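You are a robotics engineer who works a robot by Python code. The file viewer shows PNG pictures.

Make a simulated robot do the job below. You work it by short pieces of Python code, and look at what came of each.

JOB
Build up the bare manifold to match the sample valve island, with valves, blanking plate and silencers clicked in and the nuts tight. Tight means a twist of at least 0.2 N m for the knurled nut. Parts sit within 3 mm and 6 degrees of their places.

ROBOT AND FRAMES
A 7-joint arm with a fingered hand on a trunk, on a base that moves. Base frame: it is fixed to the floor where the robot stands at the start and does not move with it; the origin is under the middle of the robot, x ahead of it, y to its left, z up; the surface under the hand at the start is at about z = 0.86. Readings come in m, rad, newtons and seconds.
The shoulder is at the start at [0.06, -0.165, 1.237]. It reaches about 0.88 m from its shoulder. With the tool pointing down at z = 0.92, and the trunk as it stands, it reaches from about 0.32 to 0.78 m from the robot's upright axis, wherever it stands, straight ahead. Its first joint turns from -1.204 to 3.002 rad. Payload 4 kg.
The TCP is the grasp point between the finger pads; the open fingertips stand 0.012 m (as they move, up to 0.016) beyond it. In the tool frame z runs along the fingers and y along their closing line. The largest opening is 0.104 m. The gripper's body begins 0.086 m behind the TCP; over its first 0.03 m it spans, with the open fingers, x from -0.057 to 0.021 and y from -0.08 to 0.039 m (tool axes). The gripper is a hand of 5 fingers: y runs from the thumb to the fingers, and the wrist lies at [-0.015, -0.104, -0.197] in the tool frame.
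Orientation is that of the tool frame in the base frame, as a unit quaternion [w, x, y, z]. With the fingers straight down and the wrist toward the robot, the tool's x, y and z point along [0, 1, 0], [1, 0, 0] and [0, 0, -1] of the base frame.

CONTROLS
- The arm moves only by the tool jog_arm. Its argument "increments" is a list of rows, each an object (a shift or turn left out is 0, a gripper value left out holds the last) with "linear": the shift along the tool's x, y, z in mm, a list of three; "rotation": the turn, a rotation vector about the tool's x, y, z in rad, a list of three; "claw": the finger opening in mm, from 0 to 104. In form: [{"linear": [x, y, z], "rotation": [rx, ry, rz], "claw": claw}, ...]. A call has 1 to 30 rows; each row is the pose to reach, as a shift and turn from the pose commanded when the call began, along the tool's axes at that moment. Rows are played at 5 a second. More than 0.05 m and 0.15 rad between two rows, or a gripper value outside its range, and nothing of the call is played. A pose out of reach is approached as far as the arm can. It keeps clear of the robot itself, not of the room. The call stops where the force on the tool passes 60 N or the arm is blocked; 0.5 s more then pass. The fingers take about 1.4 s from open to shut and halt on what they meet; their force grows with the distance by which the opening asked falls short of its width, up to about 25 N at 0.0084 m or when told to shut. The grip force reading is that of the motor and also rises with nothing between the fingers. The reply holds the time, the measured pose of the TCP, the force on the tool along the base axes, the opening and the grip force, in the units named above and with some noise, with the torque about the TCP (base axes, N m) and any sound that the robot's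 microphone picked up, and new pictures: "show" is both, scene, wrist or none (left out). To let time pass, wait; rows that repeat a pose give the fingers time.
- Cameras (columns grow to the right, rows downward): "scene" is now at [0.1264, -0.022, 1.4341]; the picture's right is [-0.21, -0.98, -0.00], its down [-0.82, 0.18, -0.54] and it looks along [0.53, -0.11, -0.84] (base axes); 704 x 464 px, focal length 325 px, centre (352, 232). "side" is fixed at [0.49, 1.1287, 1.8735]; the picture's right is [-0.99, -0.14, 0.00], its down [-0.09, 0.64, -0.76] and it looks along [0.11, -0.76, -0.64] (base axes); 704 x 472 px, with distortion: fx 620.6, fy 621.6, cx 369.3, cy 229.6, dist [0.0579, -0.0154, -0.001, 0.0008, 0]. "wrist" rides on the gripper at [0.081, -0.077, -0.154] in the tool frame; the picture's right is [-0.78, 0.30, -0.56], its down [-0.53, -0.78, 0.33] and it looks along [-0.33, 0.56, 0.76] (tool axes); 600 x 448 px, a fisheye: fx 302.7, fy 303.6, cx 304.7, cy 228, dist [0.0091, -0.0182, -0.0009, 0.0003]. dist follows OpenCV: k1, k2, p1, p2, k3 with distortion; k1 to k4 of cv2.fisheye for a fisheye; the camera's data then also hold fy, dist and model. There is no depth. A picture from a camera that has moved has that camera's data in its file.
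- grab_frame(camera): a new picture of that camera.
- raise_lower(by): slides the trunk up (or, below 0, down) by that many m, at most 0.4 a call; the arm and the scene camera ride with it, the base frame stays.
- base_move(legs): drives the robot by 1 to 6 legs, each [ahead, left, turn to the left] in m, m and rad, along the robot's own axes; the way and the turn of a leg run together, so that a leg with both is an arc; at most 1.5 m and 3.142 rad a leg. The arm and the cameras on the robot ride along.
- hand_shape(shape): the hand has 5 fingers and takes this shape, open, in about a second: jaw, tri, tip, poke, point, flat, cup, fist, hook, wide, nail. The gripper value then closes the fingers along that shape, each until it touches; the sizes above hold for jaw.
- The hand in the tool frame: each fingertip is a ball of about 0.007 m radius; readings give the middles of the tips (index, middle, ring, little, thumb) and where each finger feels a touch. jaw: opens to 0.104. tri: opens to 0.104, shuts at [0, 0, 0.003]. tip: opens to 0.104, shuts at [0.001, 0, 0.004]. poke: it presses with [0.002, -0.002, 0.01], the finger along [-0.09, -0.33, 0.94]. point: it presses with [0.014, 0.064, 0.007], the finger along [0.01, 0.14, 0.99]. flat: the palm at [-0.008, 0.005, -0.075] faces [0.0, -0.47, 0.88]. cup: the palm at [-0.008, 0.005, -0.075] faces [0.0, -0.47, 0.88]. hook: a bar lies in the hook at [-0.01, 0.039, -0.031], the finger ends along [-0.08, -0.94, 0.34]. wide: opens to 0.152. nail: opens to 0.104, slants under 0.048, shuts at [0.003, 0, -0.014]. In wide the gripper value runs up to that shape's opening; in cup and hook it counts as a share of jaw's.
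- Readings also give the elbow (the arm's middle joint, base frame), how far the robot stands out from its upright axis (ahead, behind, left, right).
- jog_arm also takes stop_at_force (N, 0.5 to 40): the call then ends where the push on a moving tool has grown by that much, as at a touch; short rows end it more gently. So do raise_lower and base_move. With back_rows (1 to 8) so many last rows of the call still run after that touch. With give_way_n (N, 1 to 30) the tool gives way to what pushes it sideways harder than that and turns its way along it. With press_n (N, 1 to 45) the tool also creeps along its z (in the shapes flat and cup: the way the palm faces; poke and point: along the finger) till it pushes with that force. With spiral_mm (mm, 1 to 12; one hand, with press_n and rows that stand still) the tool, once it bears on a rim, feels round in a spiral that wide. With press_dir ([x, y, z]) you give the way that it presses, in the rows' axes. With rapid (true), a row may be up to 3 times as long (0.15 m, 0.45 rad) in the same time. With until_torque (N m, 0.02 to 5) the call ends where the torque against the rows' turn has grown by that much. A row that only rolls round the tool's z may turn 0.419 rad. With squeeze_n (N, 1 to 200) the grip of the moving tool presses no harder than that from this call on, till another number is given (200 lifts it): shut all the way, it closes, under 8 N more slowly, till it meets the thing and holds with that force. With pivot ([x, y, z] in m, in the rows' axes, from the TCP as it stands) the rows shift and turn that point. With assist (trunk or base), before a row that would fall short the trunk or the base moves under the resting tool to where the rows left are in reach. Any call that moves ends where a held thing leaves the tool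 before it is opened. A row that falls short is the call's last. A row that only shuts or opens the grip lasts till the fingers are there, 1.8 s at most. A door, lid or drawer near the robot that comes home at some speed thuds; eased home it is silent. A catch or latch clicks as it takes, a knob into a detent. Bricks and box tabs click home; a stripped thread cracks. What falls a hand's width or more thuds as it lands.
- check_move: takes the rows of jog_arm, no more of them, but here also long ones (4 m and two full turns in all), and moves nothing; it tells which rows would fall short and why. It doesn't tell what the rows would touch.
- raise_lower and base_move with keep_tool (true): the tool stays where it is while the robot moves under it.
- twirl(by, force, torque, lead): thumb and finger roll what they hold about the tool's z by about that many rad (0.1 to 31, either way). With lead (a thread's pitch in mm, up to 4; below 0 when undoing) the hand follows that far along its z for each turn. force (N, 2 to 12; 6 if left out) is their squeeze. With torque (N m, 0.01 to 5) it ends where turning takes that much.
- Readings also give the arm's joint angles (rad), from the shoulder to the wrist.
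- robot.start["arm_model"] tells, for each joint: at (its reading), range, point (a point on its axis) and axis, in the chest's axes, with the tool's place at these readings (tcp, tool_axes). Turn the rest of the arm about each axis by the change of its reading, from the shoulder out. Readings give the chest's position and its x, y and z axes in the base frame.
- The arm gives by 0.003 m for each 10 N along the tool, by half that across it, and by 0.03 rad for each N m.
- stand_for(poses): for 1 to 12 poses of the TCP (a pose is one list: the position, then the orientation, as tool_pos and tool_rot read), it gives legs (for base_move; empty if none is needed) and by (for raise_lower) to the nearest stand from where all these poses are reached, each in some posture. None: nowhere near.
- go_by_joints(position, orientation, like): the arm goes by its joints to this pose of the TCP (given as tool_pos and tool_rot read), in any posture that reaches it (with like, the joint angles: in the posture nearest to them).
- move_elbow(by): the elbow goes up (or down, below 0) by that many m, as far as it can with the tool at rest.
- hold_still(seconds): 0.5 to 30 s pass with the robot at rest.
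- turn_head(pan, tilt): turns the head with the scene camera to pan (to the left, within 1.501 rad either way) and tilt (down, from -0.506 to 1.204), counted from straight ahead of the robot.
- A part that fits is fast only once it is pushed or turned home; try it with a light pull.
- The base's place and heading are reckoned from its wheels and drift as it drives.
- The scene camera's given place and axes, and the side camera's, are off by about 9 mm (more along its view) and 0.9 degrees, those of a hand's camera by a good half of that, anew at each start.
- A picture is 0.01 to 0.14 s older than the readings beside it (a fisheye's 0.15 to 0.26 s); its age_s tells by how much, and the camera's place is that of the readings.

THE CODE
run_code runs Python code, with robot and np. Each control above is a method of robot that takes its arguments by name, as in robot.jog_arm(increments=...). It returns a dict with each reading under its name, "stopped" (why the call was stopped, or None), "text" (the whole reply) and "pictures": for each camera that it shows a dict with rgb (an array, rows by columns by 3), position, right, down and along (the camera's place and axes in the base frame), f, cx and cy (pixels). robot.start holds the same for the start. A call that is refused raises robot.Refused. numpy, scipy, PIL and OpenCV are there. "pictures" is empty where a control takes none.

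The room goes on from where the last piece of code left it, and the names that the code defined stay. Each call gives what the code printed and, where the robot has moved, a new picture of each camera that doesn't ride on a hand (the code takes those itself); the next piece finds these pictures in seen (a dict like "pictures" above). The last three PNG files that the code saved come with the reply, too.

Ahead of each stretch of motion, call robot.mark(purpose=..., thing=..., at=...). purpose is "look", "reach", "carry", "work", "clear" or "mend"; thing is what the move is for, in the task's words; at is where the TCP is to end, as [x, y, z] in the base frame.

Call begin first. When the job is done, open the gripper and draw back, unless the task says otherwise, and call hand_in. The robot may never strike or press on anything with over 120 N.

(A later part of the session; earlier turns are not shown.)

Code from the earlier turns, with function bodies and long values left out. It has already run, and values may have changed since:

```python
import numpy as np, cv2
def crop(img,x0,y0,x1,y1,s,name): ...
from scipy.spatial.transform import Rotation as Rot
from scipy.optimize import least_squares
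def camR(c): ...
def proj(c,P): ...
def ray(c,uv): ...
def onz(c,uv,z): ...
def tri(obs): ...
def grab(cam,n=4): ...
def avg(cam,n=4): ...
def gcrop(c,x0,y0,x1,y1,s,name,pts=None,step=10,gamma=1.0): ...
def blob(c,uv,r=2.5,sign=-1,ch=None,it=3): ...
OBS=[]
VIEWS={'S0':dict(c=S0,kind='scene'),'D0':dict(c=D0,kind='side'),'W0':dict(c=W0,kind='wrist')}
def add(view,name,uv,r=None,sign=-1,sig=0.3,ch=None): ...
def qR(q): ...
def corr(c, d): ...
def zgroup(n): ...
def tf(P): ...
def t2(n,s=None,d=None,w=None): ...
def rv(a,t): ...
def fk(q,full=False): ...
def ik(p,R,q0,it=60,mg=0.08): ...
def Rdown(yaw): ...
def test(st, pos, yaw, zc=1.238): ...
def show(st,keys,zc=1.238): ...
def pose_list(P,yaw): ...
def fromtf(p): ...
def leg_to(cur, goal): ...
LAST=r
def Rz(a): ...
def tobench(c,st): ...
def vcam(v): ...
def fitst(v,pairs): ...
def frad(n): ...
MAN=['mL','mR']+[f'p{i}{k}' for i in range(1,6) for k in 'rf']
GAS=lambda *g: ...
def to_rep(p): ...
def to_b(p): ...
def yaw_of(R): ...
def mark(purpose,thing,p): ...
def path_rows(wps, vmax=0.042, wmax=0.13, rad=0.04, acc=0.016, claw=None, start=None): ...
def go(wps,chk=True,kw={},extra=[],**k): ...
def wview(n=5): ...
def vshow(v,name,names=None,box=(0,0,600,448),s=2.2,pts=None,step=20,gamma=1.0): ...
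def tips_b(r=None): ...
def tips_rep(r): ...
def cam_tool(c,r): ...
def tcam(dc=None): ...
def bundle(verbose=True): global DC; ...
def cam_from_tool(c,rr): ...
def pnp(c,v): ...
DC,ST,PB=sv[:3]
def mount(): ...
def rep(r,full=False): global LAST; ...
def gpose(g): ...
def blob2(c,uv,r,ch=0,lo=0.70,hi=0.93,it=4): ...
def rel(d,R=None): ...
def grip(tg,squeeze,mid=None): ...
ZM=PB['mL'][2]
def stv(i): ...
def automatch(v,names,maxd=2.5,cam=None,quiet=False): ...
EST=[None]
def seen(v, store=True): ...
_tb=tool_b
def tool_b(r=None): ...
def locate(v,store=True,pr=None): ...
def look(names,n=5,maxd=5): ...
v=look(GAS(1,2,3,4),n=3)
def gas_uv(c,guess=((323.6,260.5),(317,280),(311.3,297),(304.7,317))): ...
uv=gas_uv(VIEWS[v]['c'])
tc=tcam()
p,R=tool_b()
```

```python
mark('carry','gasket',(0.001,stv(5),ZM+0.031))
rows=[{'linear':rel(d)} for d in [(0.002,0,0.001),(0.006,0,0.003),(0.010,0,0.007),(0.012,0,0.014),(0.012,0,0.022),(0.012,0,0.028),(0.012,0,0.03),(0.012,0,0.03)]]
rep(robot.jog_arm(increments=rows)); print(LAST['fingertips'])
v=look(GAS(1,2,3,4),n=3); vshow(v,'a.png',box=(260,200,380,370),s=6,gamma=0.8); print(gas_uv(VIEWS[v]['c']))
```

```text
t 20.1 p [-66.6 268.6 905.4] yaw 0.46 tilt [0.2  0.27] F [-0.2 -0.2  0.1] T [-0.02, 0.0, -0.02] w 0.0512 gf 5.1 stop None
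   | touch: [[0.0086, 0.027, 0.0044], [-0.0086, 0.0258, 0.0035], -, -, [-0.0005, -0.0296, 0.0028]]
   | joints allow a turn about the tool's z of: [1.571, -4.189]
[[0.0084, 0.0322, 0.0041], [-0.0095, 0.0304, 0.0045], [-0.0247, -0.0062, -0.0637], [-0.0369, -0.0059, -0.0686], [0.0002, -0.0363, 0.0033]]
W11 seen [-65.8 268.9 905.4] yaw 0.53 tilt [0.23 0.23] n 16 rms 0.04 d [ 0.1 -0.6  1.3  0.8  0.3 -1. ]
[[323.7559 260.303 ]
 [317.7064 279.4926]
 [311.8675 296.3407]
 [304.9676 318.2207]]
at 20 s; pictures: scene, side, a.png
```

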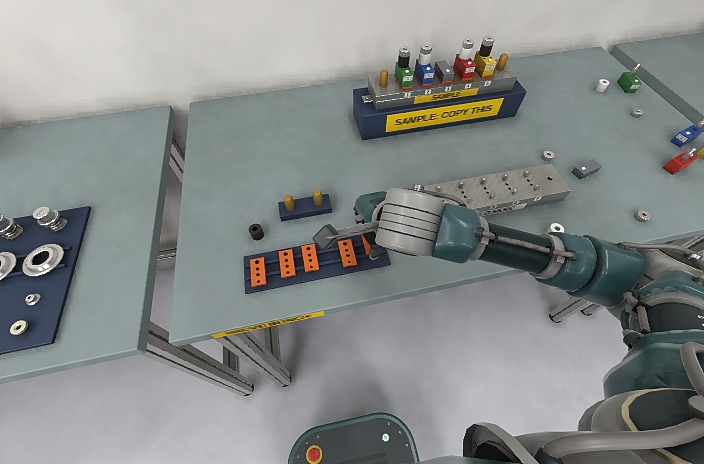

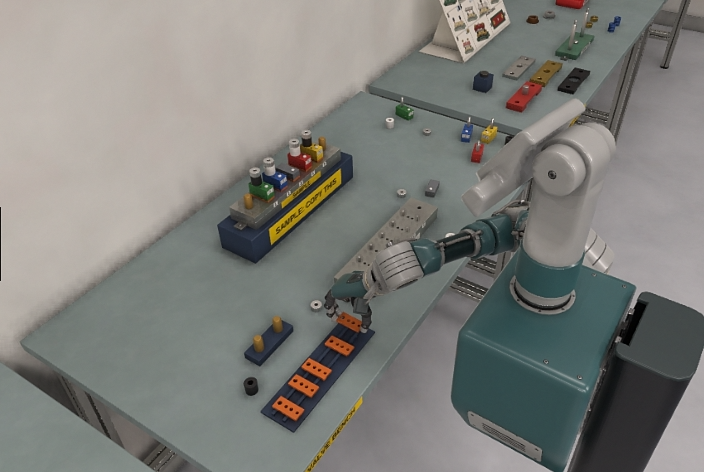

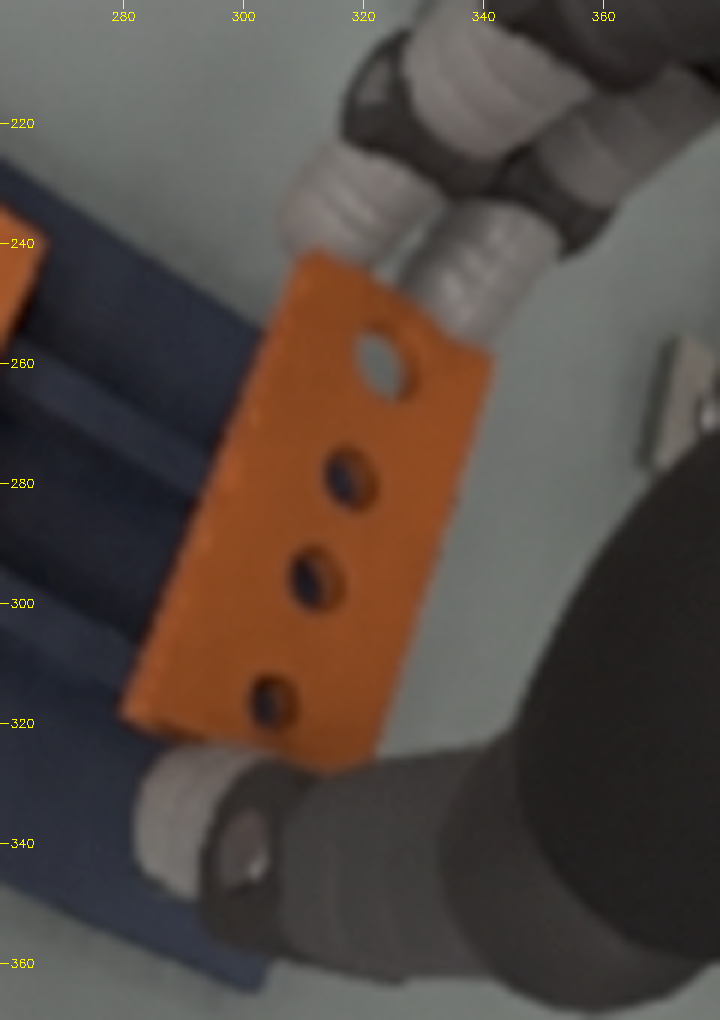

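```python
def blob3(c,uv,r,lo=0.06,hi=0.22,it=5):
    g=c['rgb'].astype(float); u,v=uv
    for _ in range(it):
        R=int(np.ceil(r+3)); x0=int(round(u));y0=int(round(v))
        ys,xs=np.mgrid[y0-R:y0+R+1,x0-R:x0+R+1]
        p=g[ys,xs]; d=np.hypot(xs-u,ys-v); bg=np.median(p[(d>r-0.5)&(d<r+1.5)],axis=0)
        w=np.clip((np.linalg.norm(p-bg,axis=2)/np.linalg.norm(bg)-lo)/(hi-lo),0,1)*np.clip(r+0.5-d,0,1)
        if w.sum()<=0: break
        u,v=(w*xs).sum()/w.sum(),(w*ys).sum()/w.sum()
    return np.array([u,v])
GH=np.array([0.0206,0.0057,-0.0062,-0.0201])
def gas_in_hand(v,z0,guess=((323.6,260.5),(317.5,279.7),(311.7,296.5),(304.9,317))):
    c=VIEWS[v]['c']; uv=np.array([blob3(c,p,r) for p,r in zip(guess,(7.8,6.8,6.8,6))])
    P=onz(tcam(),uv,z0); A=np.c_[np.ones(4),GH]; k=np.linalg.lstsq(A,P,rcond=None)[0]
    print('in hand',np.round(k[0]*1000,2),'yaw %.2f'%np.degrees(np.arctan2(k[1][0],k[1][1])),'scale %.4f'%np.linalg.norm(k[1]),'res',np.round(np.abs(A@k-P).max()*1000,2),uv.round(1).tolist())
    return k[0],np.arctan2(k[1][0],k[1][1])
gas_in_hand('W10',0.0002);gas_in_hand('W11',0.0002)
p,R=tool_b(); tg=np.array([0.004,stv(5),ZM+0.031])
go([(p+[0.005,-0.01,0.05],0,0.04),(tg+[0,0,0.03],0,0.03),(tg,0)],acc=0.010,extra=[{},{}])
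print(LAST['fingertips'])
v=look(MAN[:1]+MAN[2:10]); gas_in_hand(v,0.0002); vshow(v,'a.png',MAN,box=(60,100,420,400),s=3.6,gamma=0.8)
```

```text
in hand [ 0.34 -4.58  0.2 ] yaw -0.61 scale 1.0001 res 0.18 [[323.4, 260.7], [316.6, 280.2], [311.3, 296.9], [304.5, 318.1]]
in hand [ 0.06 -4.07  0.2 ] yaw -0.21 scale 1.0002 res 0.34 [[323.4, 260.2], [317.7, 279.5], [312.0, 296.4], [305.0, 317.7]]
t 23.8 p [   3.7 -100.   932.5] yaw 0.01 tilt [ 0.11 -0.2 ] F [0.2 0.5 0.9] T [-0.02, 0.01, 0.01] w 0.0512 gf 5.0 stop None
   | mean force: [0.15, -0.2, -0.15]
   | touch: [[0.0091, 0.0268, 0.0039], [-0.0077, 0.0261, 0.0038], -, -, [-0.0004, -0.0303, 0.0031]]
   | joints allow a turn about the tool's z of: [3.142, -2.094]
[[0.0084, 0.0322, 0.0041], [-0.0095, 0.0304, 0.0045], [-0.0247, -0.0062, -0.0637], [-0.0369, -0.0059, -0.0686], [0.0002, -0.0363, 0.0033]]
W12 seen [  3.5 -97.7 932. ] yaw 0.11 tilt [ 0.11 -0.15] n 9 rms 0.14 d [-1.1 -0.1 -1.8  1.1 -1.2 -1. ]
in hand [ 0.2  -3.79  0.2 ] yaw -0.65 scale 1.0099 res 0.14 [[323.8, 259.4], [317.6, 279.2], [311.7, 296.1], [304.8, 317.1]]
at 24 s; pictures: scene, side, a.png
```

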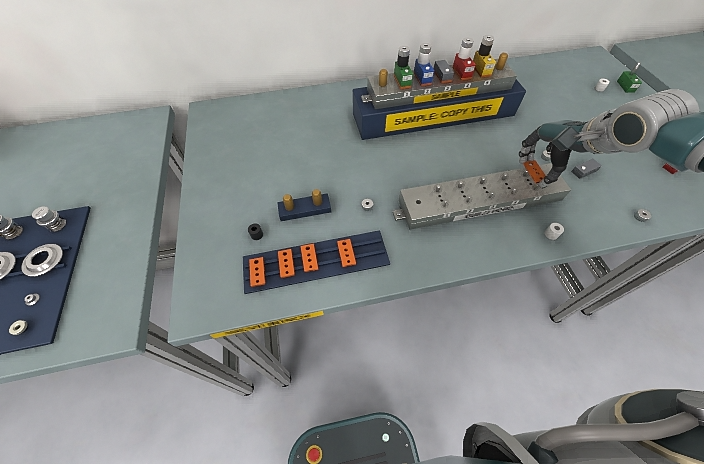

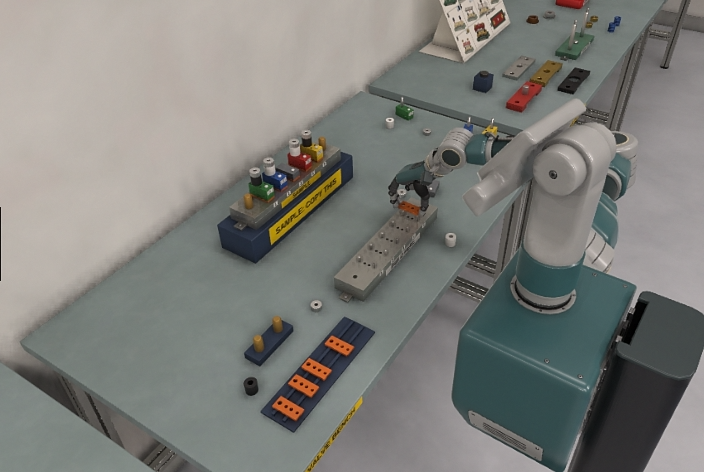

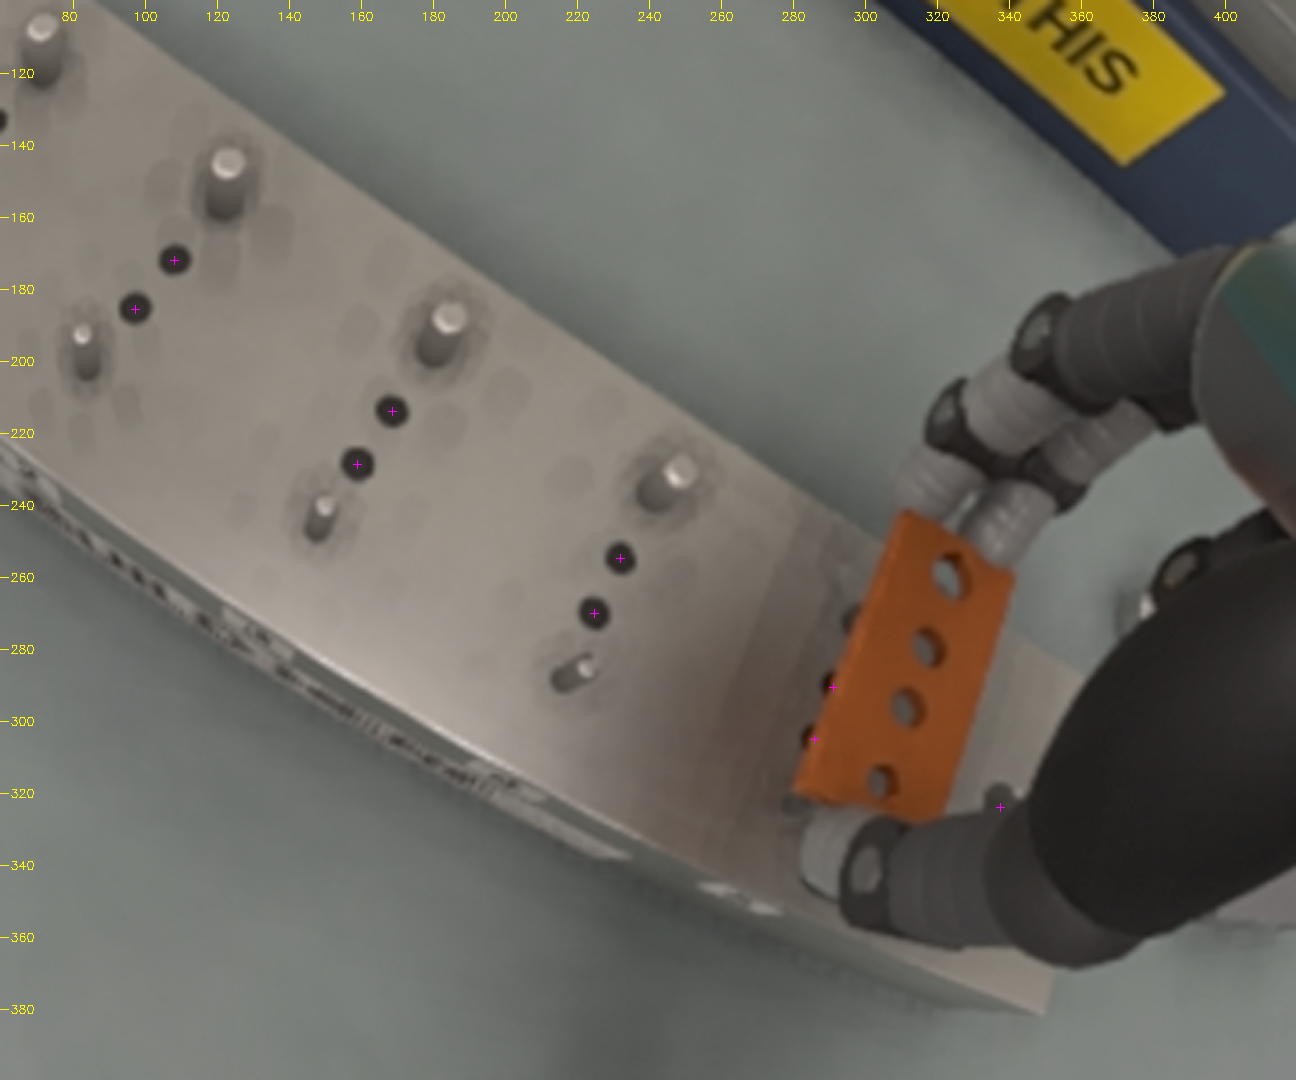

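```python
bundle()
c=vcam(v)
tops={(1,'r'):(71,107),(2,'r'):(123,144.7),(2,'f'):(82.3,192.5),(3,'r'):(184.7,187.7),(3,'f'):(149.8,240.4),(4,'r'):(248.7,231),(4,'f'):(222.3,285.3)}
UV={k:blob(c,p,5 if k[1]=='r' else 3.2,1) for k,p in tops.items()}; print(UV)
for h in (0.012,0.014,0.016):
    print(h,[(k,np.round((onz(c,p,PB['mL'][2]+h)[0][:2]-[0,stv(k[0])])*1000,2).tolist()) for k,p in UV.items()])
print([PB[n] for n in MAN])
gcrop(c,135,170,270,305,9,'a.png',gamma=0.9)
```

```text
DC {'scene': array([-0.0016,  0.0019,  0.0064,  0.0029, -0.0103, -0.0019]), 'side': array([ 0.0013,  0.0004, -0.0076, -0.003 , -0.0019,  0.0063]), 'wrist': array([-0.0095,  0.0016,  0.0019,  0.001 ,  0.0061,  0.0027])} 
sd wrist [0.0005 0.0007 0.0011 0.0028 0.0023 0.0016]
ST {0: array([ 0.6004,  0.0184, -0.4325]), 1: array([ 0.6014,  0.0317, -0.4394])} sd [0.0007 0.0011 0.0021]
mL [0.     0.1474 0.897 ] [0.     0.0003 0.0012]
S0 43 rms 0.08 max 0.25 [-0.  -0.  -0.   0.1 -0.2  0.1]
D0 38 rms 0.09 max 0.23 [ 0. -0. -0.  0.  0. -0.]
W0 17 rms 0.06 max 0.23 [ 0.   0.6  0.2 -0.7  0.4 -1.2]
S1 35 rms 0.10 max 0.33 [ 0.   0.   0.  -0.1  0.2 -0.1]
W1 17 rms 0.10 max 0.28 [ 0.4  0.1  0.5 -0.5  0.8  1.9]
W2 17 rms 0.06 max 0.13 [-0.4 -0.2  0.4 -0.1  0.   0.4]
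W3 15 rms 0.05 max 0.09 [ 0.6 -0.4 -1.5  0.6 -0.1 -0. ]
W4 16 rms 0.06 max 0.24 [-0.   1.   0.2 -0.7  0.2  0.4]
W5 16 rms 0.06 max 0.15 [ 0.7 -0.4  1.5  0.   1.3  0.2]
W9 20 rms 0.04 max 0.10 [-0.8  0.  -0.9  0.4 -1.2 -0.3]
W10 16 rms 0.04 max 0.12 [-0.7  0.  -1.   0.3 -1.2 -0. ]
W11 16 rms 0.04 max 0.12 [ 0.3 -0.5  1.6  0.5  0.7 -0.6]
W12 9 rms 0.06 max 0.23 [-0.4 -0.1 -1.1  0.7 -1.1 -0.5]
tips [-0.5  0.1  0.   0.2 -0.1  0.2  0.3 -1.8  1.   0.6 -0.4 -1.4 -0.2  0.9 -0.5 -0.5  0.3  2.2 -0.4  0.5]
{(1, 'r'): array([ 70.7145, 107.8341]), (2, 'r'): array([122.457 , 145.5925]), (2, 'f'): array([ 82.1395, 192.8463]), (3, 'r'): array([183.9217, 188.5547]), (3, 'f'): array([149.7612, 240.1974]), (4, 'r'): array([247.4565, 231.649 ]), (4, 'f'): array([222.2989, 285.4241])}
0.012 [((1, 'r'), [20.39, 1.08]), ((2, 'r'), [20.42, 0.58]), ((2, 'f'), [-20.6, 0.6]), ((3, 'r'), [20.34, 0.17]), ((3, 'f'), [-20.42, 0.13]), ((4, 'r'), [19.89, 0.17]), ((4, 'f'), [-20.61, -0.26])]
0.014 [((1, 'r'), [19.24, -0.23]), ((2, 'r'), [19.27, -0.14]), ((2, 'f'), [-21.27, -0.12]), ((3, 'r'), [19.19, 0.04]), ((3, 'f'), [-21.09, 0.0]), ((4, 'r'), [18.75, 0.63]), ((4, 'f'), [-21.28, 0.2])]
0.016 [((1, 'r'), [18.09, -1.55]), ((2, 'r'), [18.12, -0.86]), ((2, 'f'), [-21.94, -0.85]), ((3, 'r'), [18.05, -0.09]), ((3, 'f'), [-21.76, -0.13]), ((4, 'r'), [17.6, 1.09]), ((4, 'f'), [-21.94, 0.66])]
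[array([0.    , 0.1474, 0.897 ]), array([-0.    , -0.1474,  0.8971]), array([0.0053, 0.0997, 0.8972]), array([-0.0066,  0.0998,  0.8972]), array([0.0053, 0.05  , 0.8972]), array([-0.0067,  0.0499,  0.8972]), array([0.0054, 0.0001, 0.8971]), array([-0.0066,  0.0001,  0.8972]), array([ 0.0053, -0.0498,  0.8972]), array([-0.0067, -0.0499,  0.8971]), array([ 0.0053, -0.0996,  0.8972]), array([-0.0065, -0.0996,  0.8972])]
at 24 s; pictures: a.png
```

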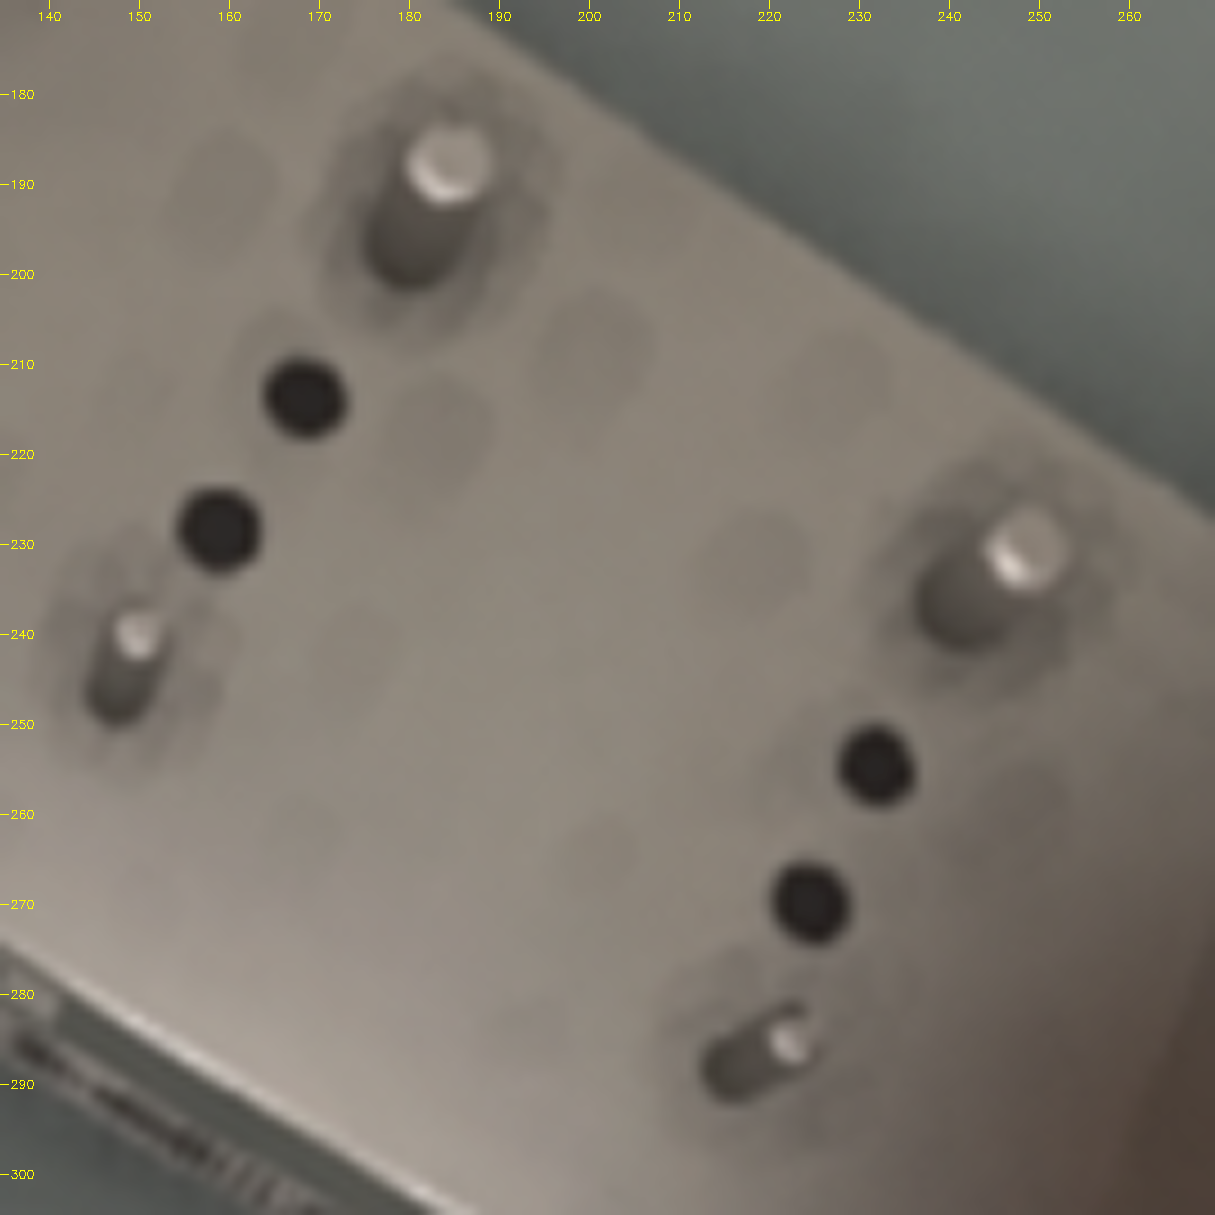

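```python
ZM=np.mean([PB[n][2] for n in MAN]); UC=-0.0005
p,R=locate('W10',False); z0=((np.r_[p[:2],PB['g40'][2]]-p)@R)[2]; print('z0',z0,ZM)
def place_pose(off,ang,target,yaw=0.0):
    # off: the part's point in the tool frame; ang: its yaw in the hand; returns the TCP pose
    R=Rdown(yaw-ang); return np.array(target)-R@off,R
def part_now(off,ang):
    p,R=tool_b(); return p+R@off,np.degrees(yaw_of(R)+ang)
locate(v); off,ang=gas_in_hand(v,z0); print(part_now(off,ang))
tp,tR=place_pose(off,ang,(UC,stv(5),ZM+0.0135+0.005+0.004))
go([(tp+[0,0,0.003],tR,0.002),(tp,tR)],vmax=0.005,acc=0.004,extra=[{},{}])
v=look(MAN[:1]+MAN[2:10]); off,ang=gas_in_hand(v,z0); print(part_now(off,ang),stv(5))
pins=lambda i:[(UC+0.0206,stv(i),ZM+0.0135),(UC-0.0203,stv(i),ZM+0.0135)]
vshow(v,'a.png',MAN,box=(200,200,380,370),s=6,gamma=0.8,pts=pins(5)+pins(4))
```

```text
z0 0.0004829729179850646 0.8971430668451847
W12 seen [  3.2 -97.6 931.8] yaw 0.07 tilt [ 0.1  -0.15] n 9 rms 0.06 d [-0.4 -0.1 -1.1  0.8 -1.1 -0.5]
in hand [ 0.05 -3.69  0.48] yaw -0.65 scale 1.0116 res 0.14 [[323.8, 259.4], [317.6, 279.2], [311.7, 296.1], [304.8, 317.1]]
(array([-0.0005, -0.0975,  0.9313]), np.float64(-0.5808568043238937))
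t 25.3 p [   3.1 -100.8  920.1] yaw 0.51 tilt [ 0.12 -0.22] F [-1.1 -0.4 -0.7] T [0.01, -0.01, 0.0] w 0.0513 gf 4.6 stop None
   | mean force: [0.51, -0.4, -0.17]
   | touch: [[0.0085, 0.0275, 0.0038], [-0.0087, 0.0262, 0.004], -, -, [-0.0003, -0.0289, 0.0033]]
   | joints allow a turn about the tool's z of: [3.491, -1.92]
W13 seen [  2.8 -99.8 920.1] yaw 0.57 tilt [ 0.08 -0.1 ] n 9 rms 0.06 d [-0.5 -0.3 -1.6  0.7 -2.3  0.2]
in hand [ 0.06 -3.77  0.48] yaw -0.95 scale 1.0142 res 0.12 [[323.9, 259.5], [317.6, 279.4], [311.6, 296.1], [304.6, 317.3]]
(array([-0.0009, -0.0997,  0.9196]), np.float64(-0.3811549656173717)) -0.09960828048111592
at 25 s; pictures: scene, side, a.png
```

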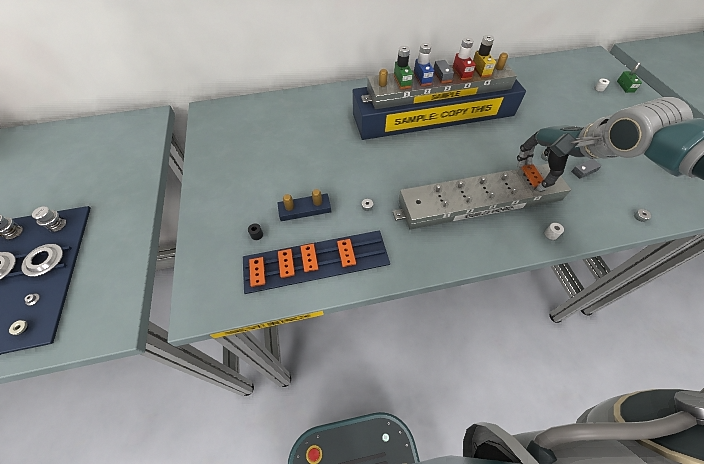

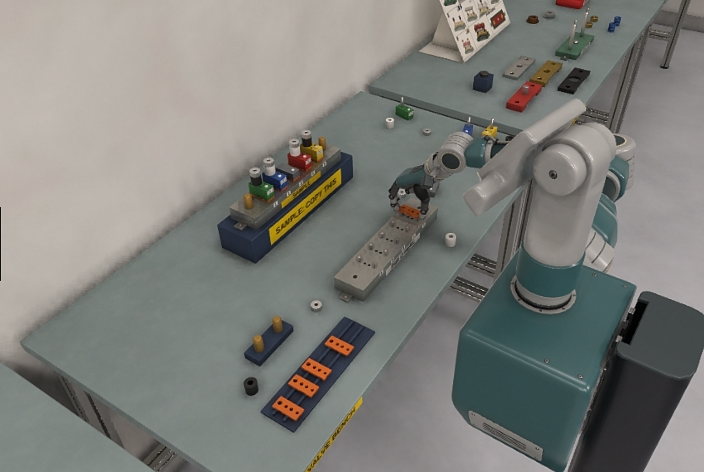

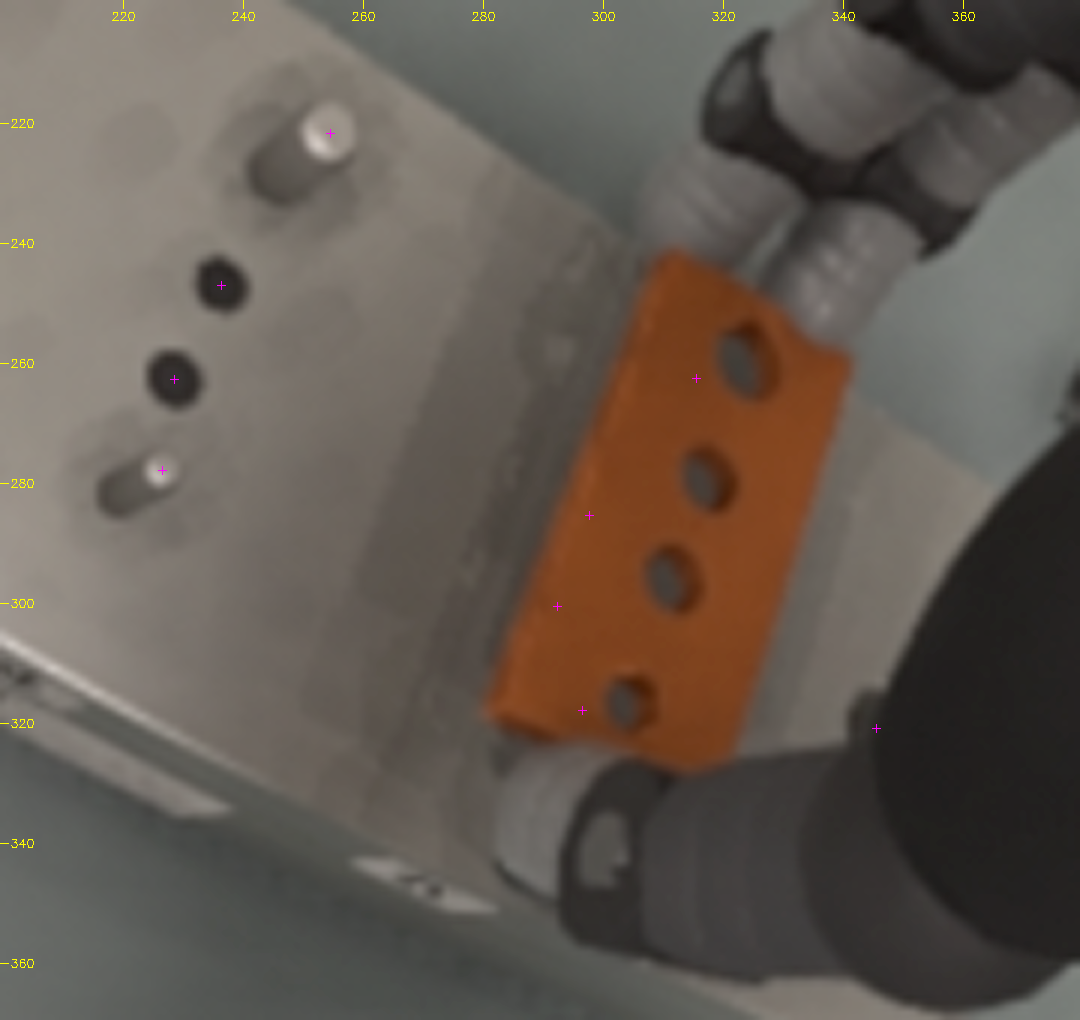

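```python
def down(depth,step,dxy=(0,0),**kw):
    n=int(np.ceil(depth/step)); rows=[{'linear':rel((dxy[0],dxy[1],-depth*(k+1)/n))} for k in range(n)]
    return rep(robot.jog_arm(increments=rows,**kw))
down(0.015,0.002,dxy=(0.0003,0),stop_at_force=3); print(LAST['fingertips'])
v=look(MAN[:1]+MAN[2:10]); off,ang=gas_in_hand(v,z0); print(part_now(off,ang),stv(5))
vshow(v,'a.png',MAN,box=(200,200,380,370),s=6,gamma=0.8,pts=pins(5)+pins(4))
```

```text
t 27.1 p [   4.2 -100.7  907.6] yaw 0.67 tilt [ 0.32 -0.03] F [ 0.7 -0.9  2. ] T [-0.07, 0.0, 0.01] w 0.0513 gf 5.0 stop None
   | touch: [[0.0097, 0.0272, 0.004], [-0.01, 0.0289, 0.0075], -, -, [0.0004, -0.0305, 0.0041]]
   | joints allow a turn about the tool's z of: [3.316, -1.92]
[[0.0092, 0.0323, 0.0036], [-0.0084, 0.0319, 0.0041], [-0.0251, -0.0046, -0.0636], [-0.0369, -0.0059, -0.0686], [0.0, -0.035, 0.0029]]
W14 seen [  3.  -99.6 907.9] yaw 0.62 tilt [ 0.32 -0.01] n 8 rms 0.04 d [-0.4 -0.5 -0.9 -0.4 -0.1  0.8]
in hand [-0.24 -3.31  0.48] yaw -1.46 scale 1.0254 res 0.39 [[325.3, 258.9], [317.4, 279.1], [311.6, 295.9], [305.5, 316.7]]
(array([-0.0003, -0.0999,  0.9074]), np.float64(-0.8417481096354814)) -0.09960828048111592
at 27 s; pictures: scene, side, a.png
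```

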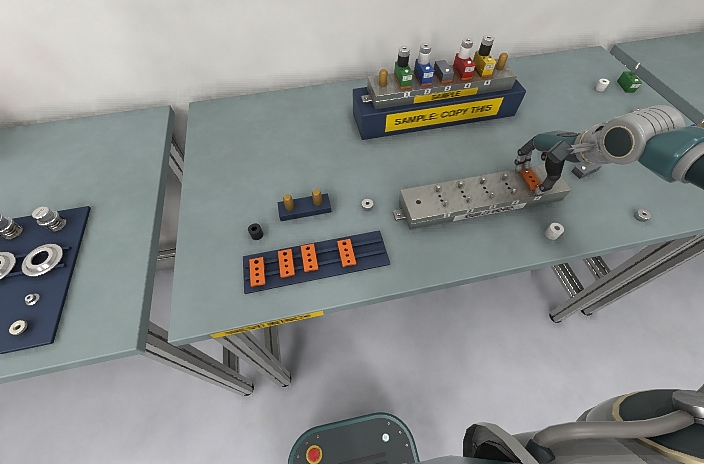

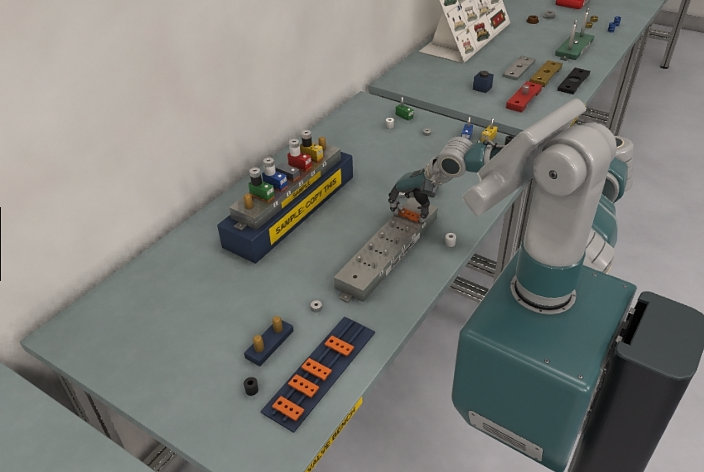

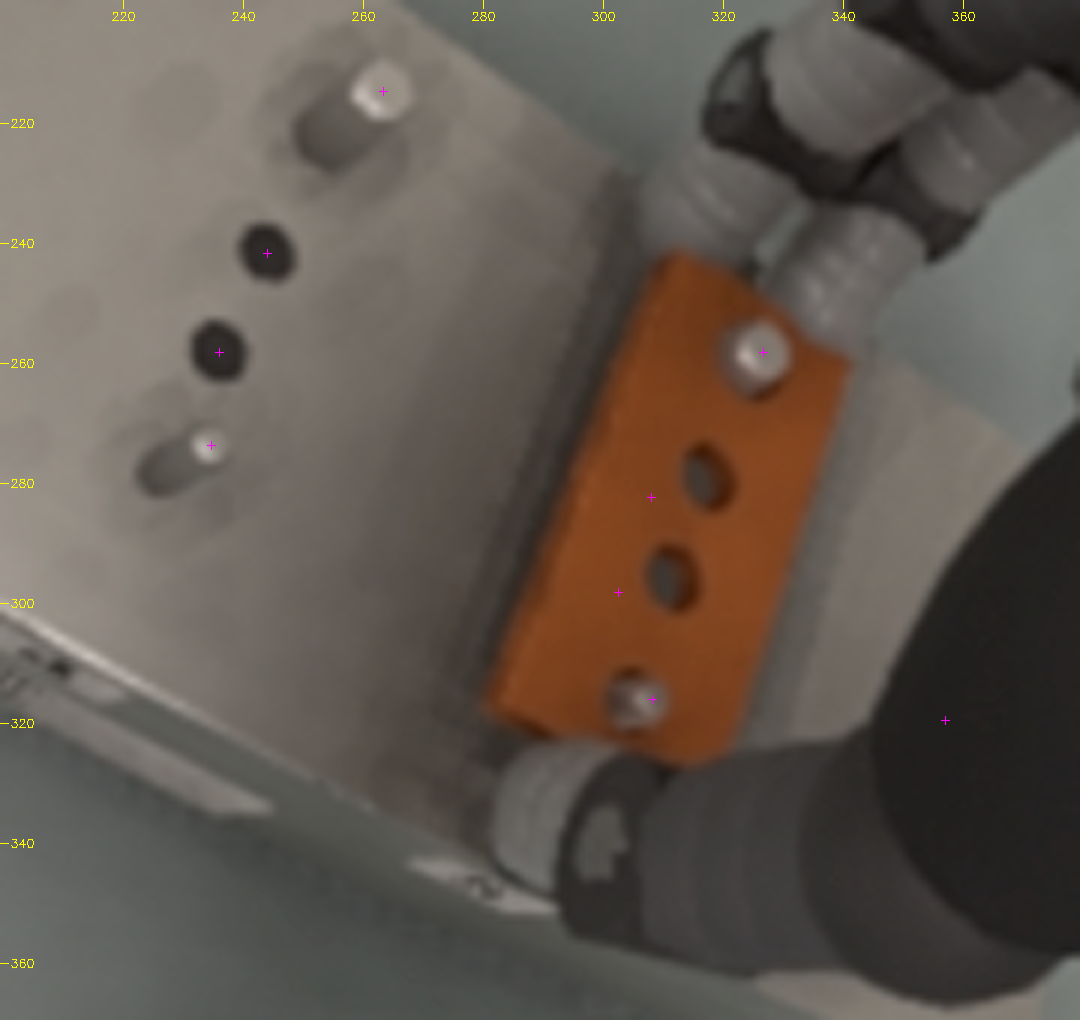

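```python
def leave(open_to,wps,claw_end=None,thing='gasket',**k):
    # let go, then draw back along wps in the same call
    rows=[{'claw':open_to}]+path_rows(wps,claw=None if claw_end is None else [(0,open_to),(0.25,open_to),(0.8,claw_end),(1,claw_end)],**k)
    rows+=[dict(rows[-1]),dict(rows[-1])]
    c=robot.check_move(increments=rows)
    if not c['text'].startswith('every row is in reach'): print('CHECK',c['text']); raise RuntimeError('reach')
    return rep(robot.jog_arm(increments=rows))
def release(open_to,thing,lift=0.03):
    p,R=tool_b(); mark('clear',thing,p+[0,0,lift])
GLEFT=[1,2,3,4]
def to_gasket(g):
    p,R=tool_b(); c,a=gpose(g); tg=c+[0.003,0,0.020]
    mark('reach','gasket',tg)
    leave(66,[(p+[0,0,0.05],0,0.035),(np.r_[tg[:2],0.945],a,0.035),(tg,a)],claw_end=70,acc=0.012)
    return look(GAS(*GLEFT),n=3)
v=to_gasket(4); vshow(v,'a.png',GAS(*GLEFT),box=(100,120,400,380),s=3.5)
S=avg('scene',3); gcrop(S,480,150,580,220,10,'b.png')
D=avg('side',3); gcrop(D,380,190,450,250,12,'c.png')
```

```text
t 31.9 p [-69.9 313.9 895.1] yaw 0.01 tilt [-0.61  0.03] F [-0.3 -0.  -0.2] T [0.0, -0.03, 0.01] w 0.0697 gf 0.0 stop None
   | mean force: [-0.29, -0.48, 0.01]
   | joints allow a turn about the tool's z of: [0.524, -4.363]
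W15 seen [-70.  314.1 894.8] yaw 0.01 tilt [-0.6  -0.01] n 16 rms 0.07 d [ 0.6 -0.   0.4 -0.1  0.8 -0.3]
at 32 s; pictures: scene, side, a.png, b.png, c.png
```

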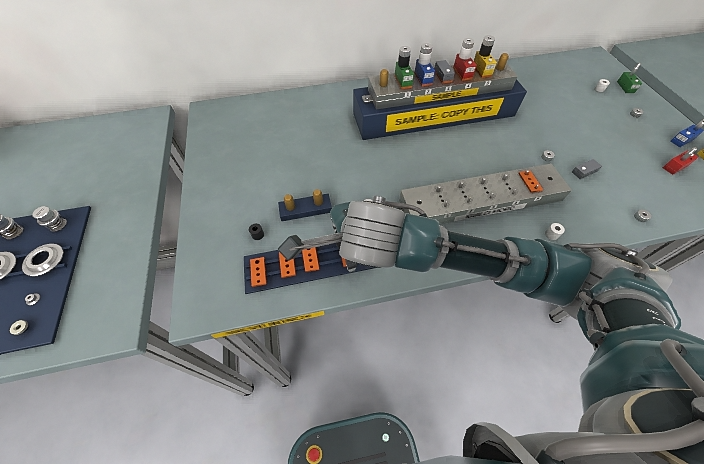

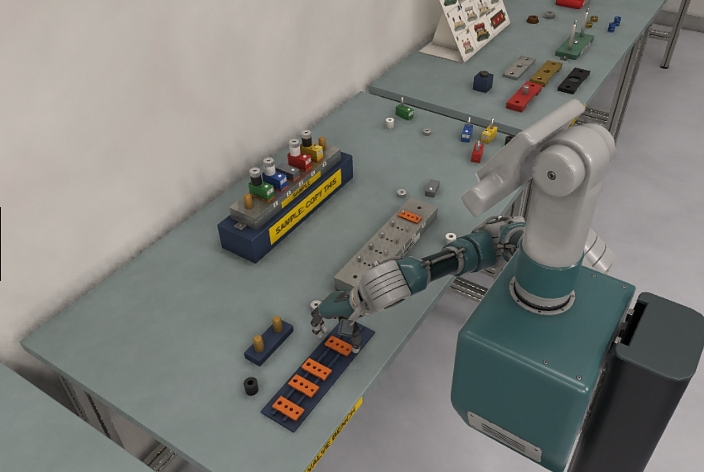

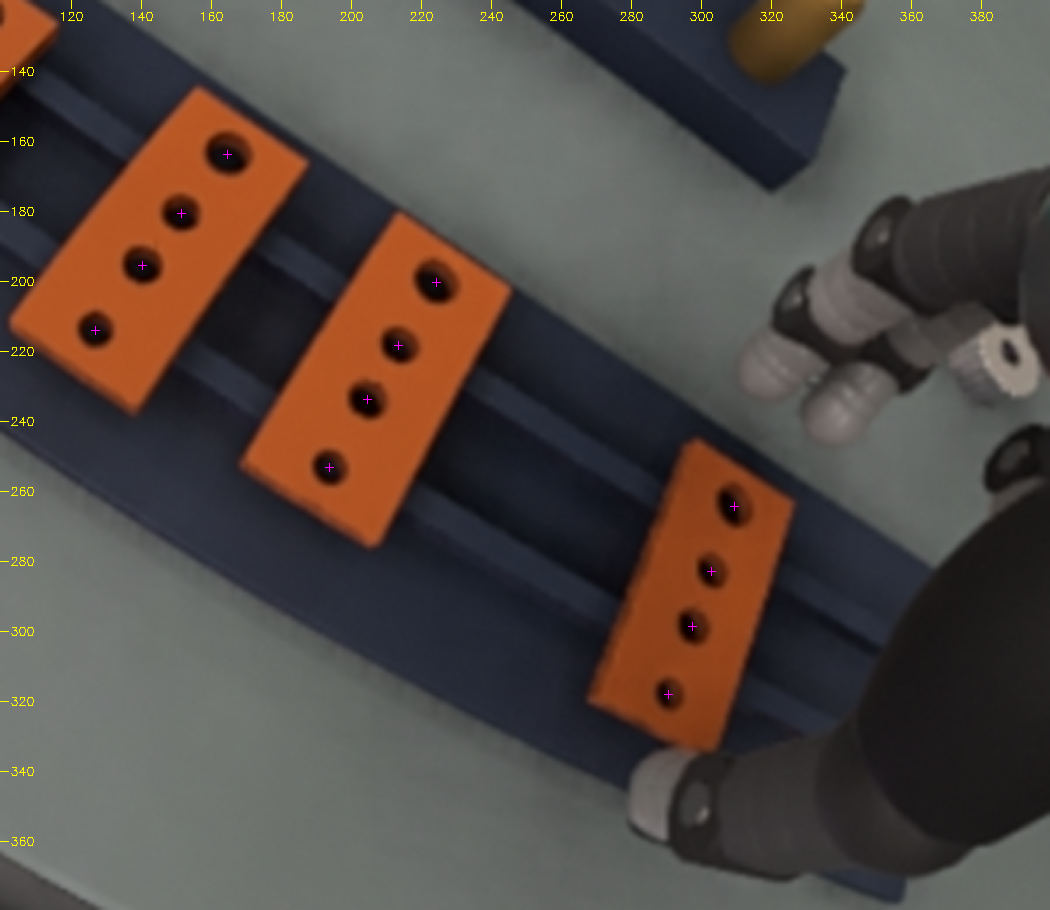

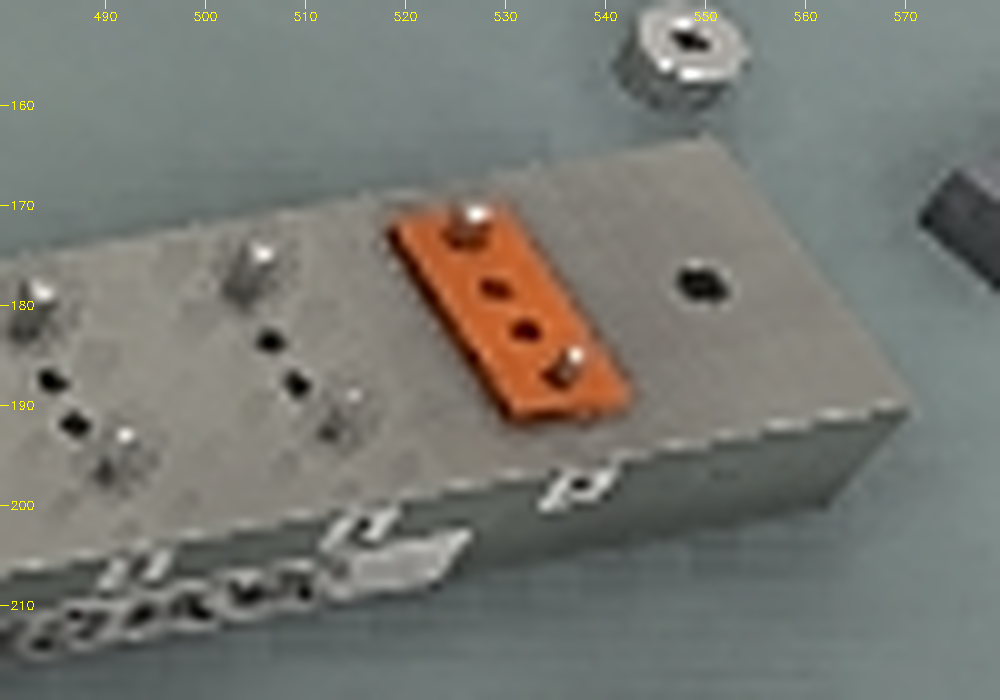

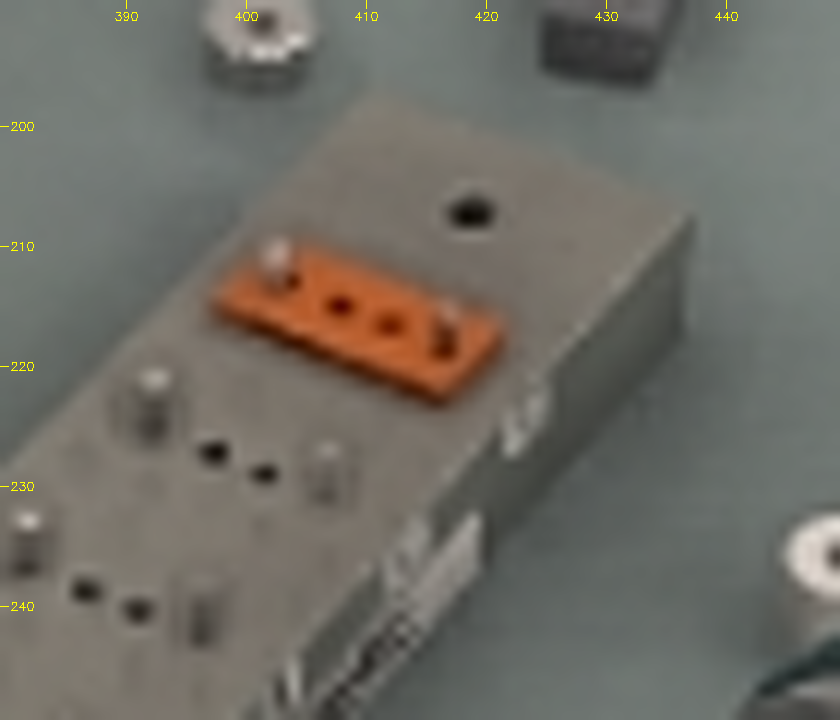

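```python
RC=[tool_b()[1]]
def jog(rows,**kw):
    r=robot.jog_arm(increments=rows,**kw); rep(r)
    Rm=_tb()[1]
    if r['stopped'] or kw.get('give_way_n'): RC[0]=Rm
    else:
        Rp=RC[0]@Rot.from_rotvec(rows[-1].get('rotation',[0,0,0])).as_matrix()
        e=Rot.from_matrix(Rp.T@Rm).as_rotvec()
        k=0.4 if (np.linalg.norm(r['force'])<1.8 and np.linalg.norm(r['ft_torque'])<0.06) else 0.0
        if np.linalg.norm(e)>0.03: k=1
        RC[0]=Rp@Rot.from_rotvec(k*e).as_matrix()
    return r
def cmd_b(): return tool_b()[0],RC[0].copy()
def rel(d,R=None):
    R=RC[0] if R is None else R; return [float(x) for x in R.T@np.array(d,float)*1000]
def checked(rows):
    c=robot.check_move(increments=rows)
    if not c['text'].startswith('every row is in reach'): print('CHECK',c['text']); raise RuntimeError('reach')
    return rows
def go(wps,kw={},extra=[],pre=[],**k):
    rows=pre+path_rows(wps,start=cmd_b(),**k)
    for e in extra: rows.append({**rows[-1],**e})
    return jog(checked(rows),**kw)
def leave(open_to,wps,claw_end=None,**k):
    return go(wps,pre=[{'claw':open_to}],extra=[{},{}],claw=None if claw_end is None else [(0,open_to),(0.25,open_to),(0.8,claw_end),(1,claw_end)],**k)
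def down(depth,step,dxy=(0,0),**kw):
    n=int(np.ceil(depth/step)); rows=[{'linear':rel((dxy[0],dxy[1],-depth*(k+1)/n))} for k in range(n)]
    return jog(rows,**kw)
def lift_rows(zs,dxy=(0,0)): return [{'linear':rel((dxy[0]*z/zs[-1],dxy[1]*z/zs[-1],z))} for z in zs]
def carry(wps,lift=(0.002,0.006,0.013),extra=[{},{}],kw={},**k):
    # a slow first lift, flowing into the path
    p,R=cmd_b(); pre=lift_rows(lift); d=np.array(pre[-1]['linear'])
    rows=path_rows(wps,start=(p+[0,0,lift[-1]],R),**k)
    for r_ in rows: r_['linear']=[float(x) for x in np.array(r_['linear'])+d]
    rows=pre+rows
    for e in extra: rows.append({**rows[-1],**e})
    return jog(checked(rows),**kw)
def pick_gasket(g):
    global z0
    c,a=gpose(g); tg=c+[0.003,0,0.0]
    mark('reach','gasket',tg)
    go([(tg+[0,0,0.006],a,0.004),(tg,a)],vmax=0.007,acc=0.005,extra=[{'claw':63},{'claw':0}],kw=dict(squeeze_n=5))
    GLEFT.remove(g)
    v=look(GAS(*GLEFT),n=3) if GLEFT else wview(3)
    p,R=tool_b(); z0=((np.r_[p[:2],c[2]]-p)@R)[2]; print('z0',z0); gas_in_hand(v,z0); return v
v=pick_gasket(4); vshow(v,'a.png',box=(260,200,380,370),s=6,gamma=0.8)
```

```text
t 34.7 p [-68.9 313.9 879.1] yaw -0.03 tilt [-0.05 -0.02] F [ 0.8 -0.3 -0.9] T [-0.02, 0.01, 0.0] w 0.052 gf 5.1 stop None
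   | mean force: [0.05, 0.02, -0.01]
   | touch: [[0.009, 0.0266, 0.0042], [-0.0078, 0.0271, 0.0028], -, -, [0.0001, -0.029, 0.0024]]
   | joints allow a turn about the tool's z of: [0.524, -4.363]
W16 seen [-69.4 313.6 877.9] yaw 0.01 tilt [-0.06 -0.03] n 12 rms 0.03 d [-0.4  0.3  0.1  0.2 -0.2 -0.7]
z0 0.00011781256670187109
in hand [ 0.49 -2.73  0.12] yaw 1.09 scale 1.0034 res 0.28 [[323.2, 257.7], [317.6, 277.1], [312.2, 294.2], [306.0, 315.7]]
at 35 s; pictures: scene, side, a.png
```

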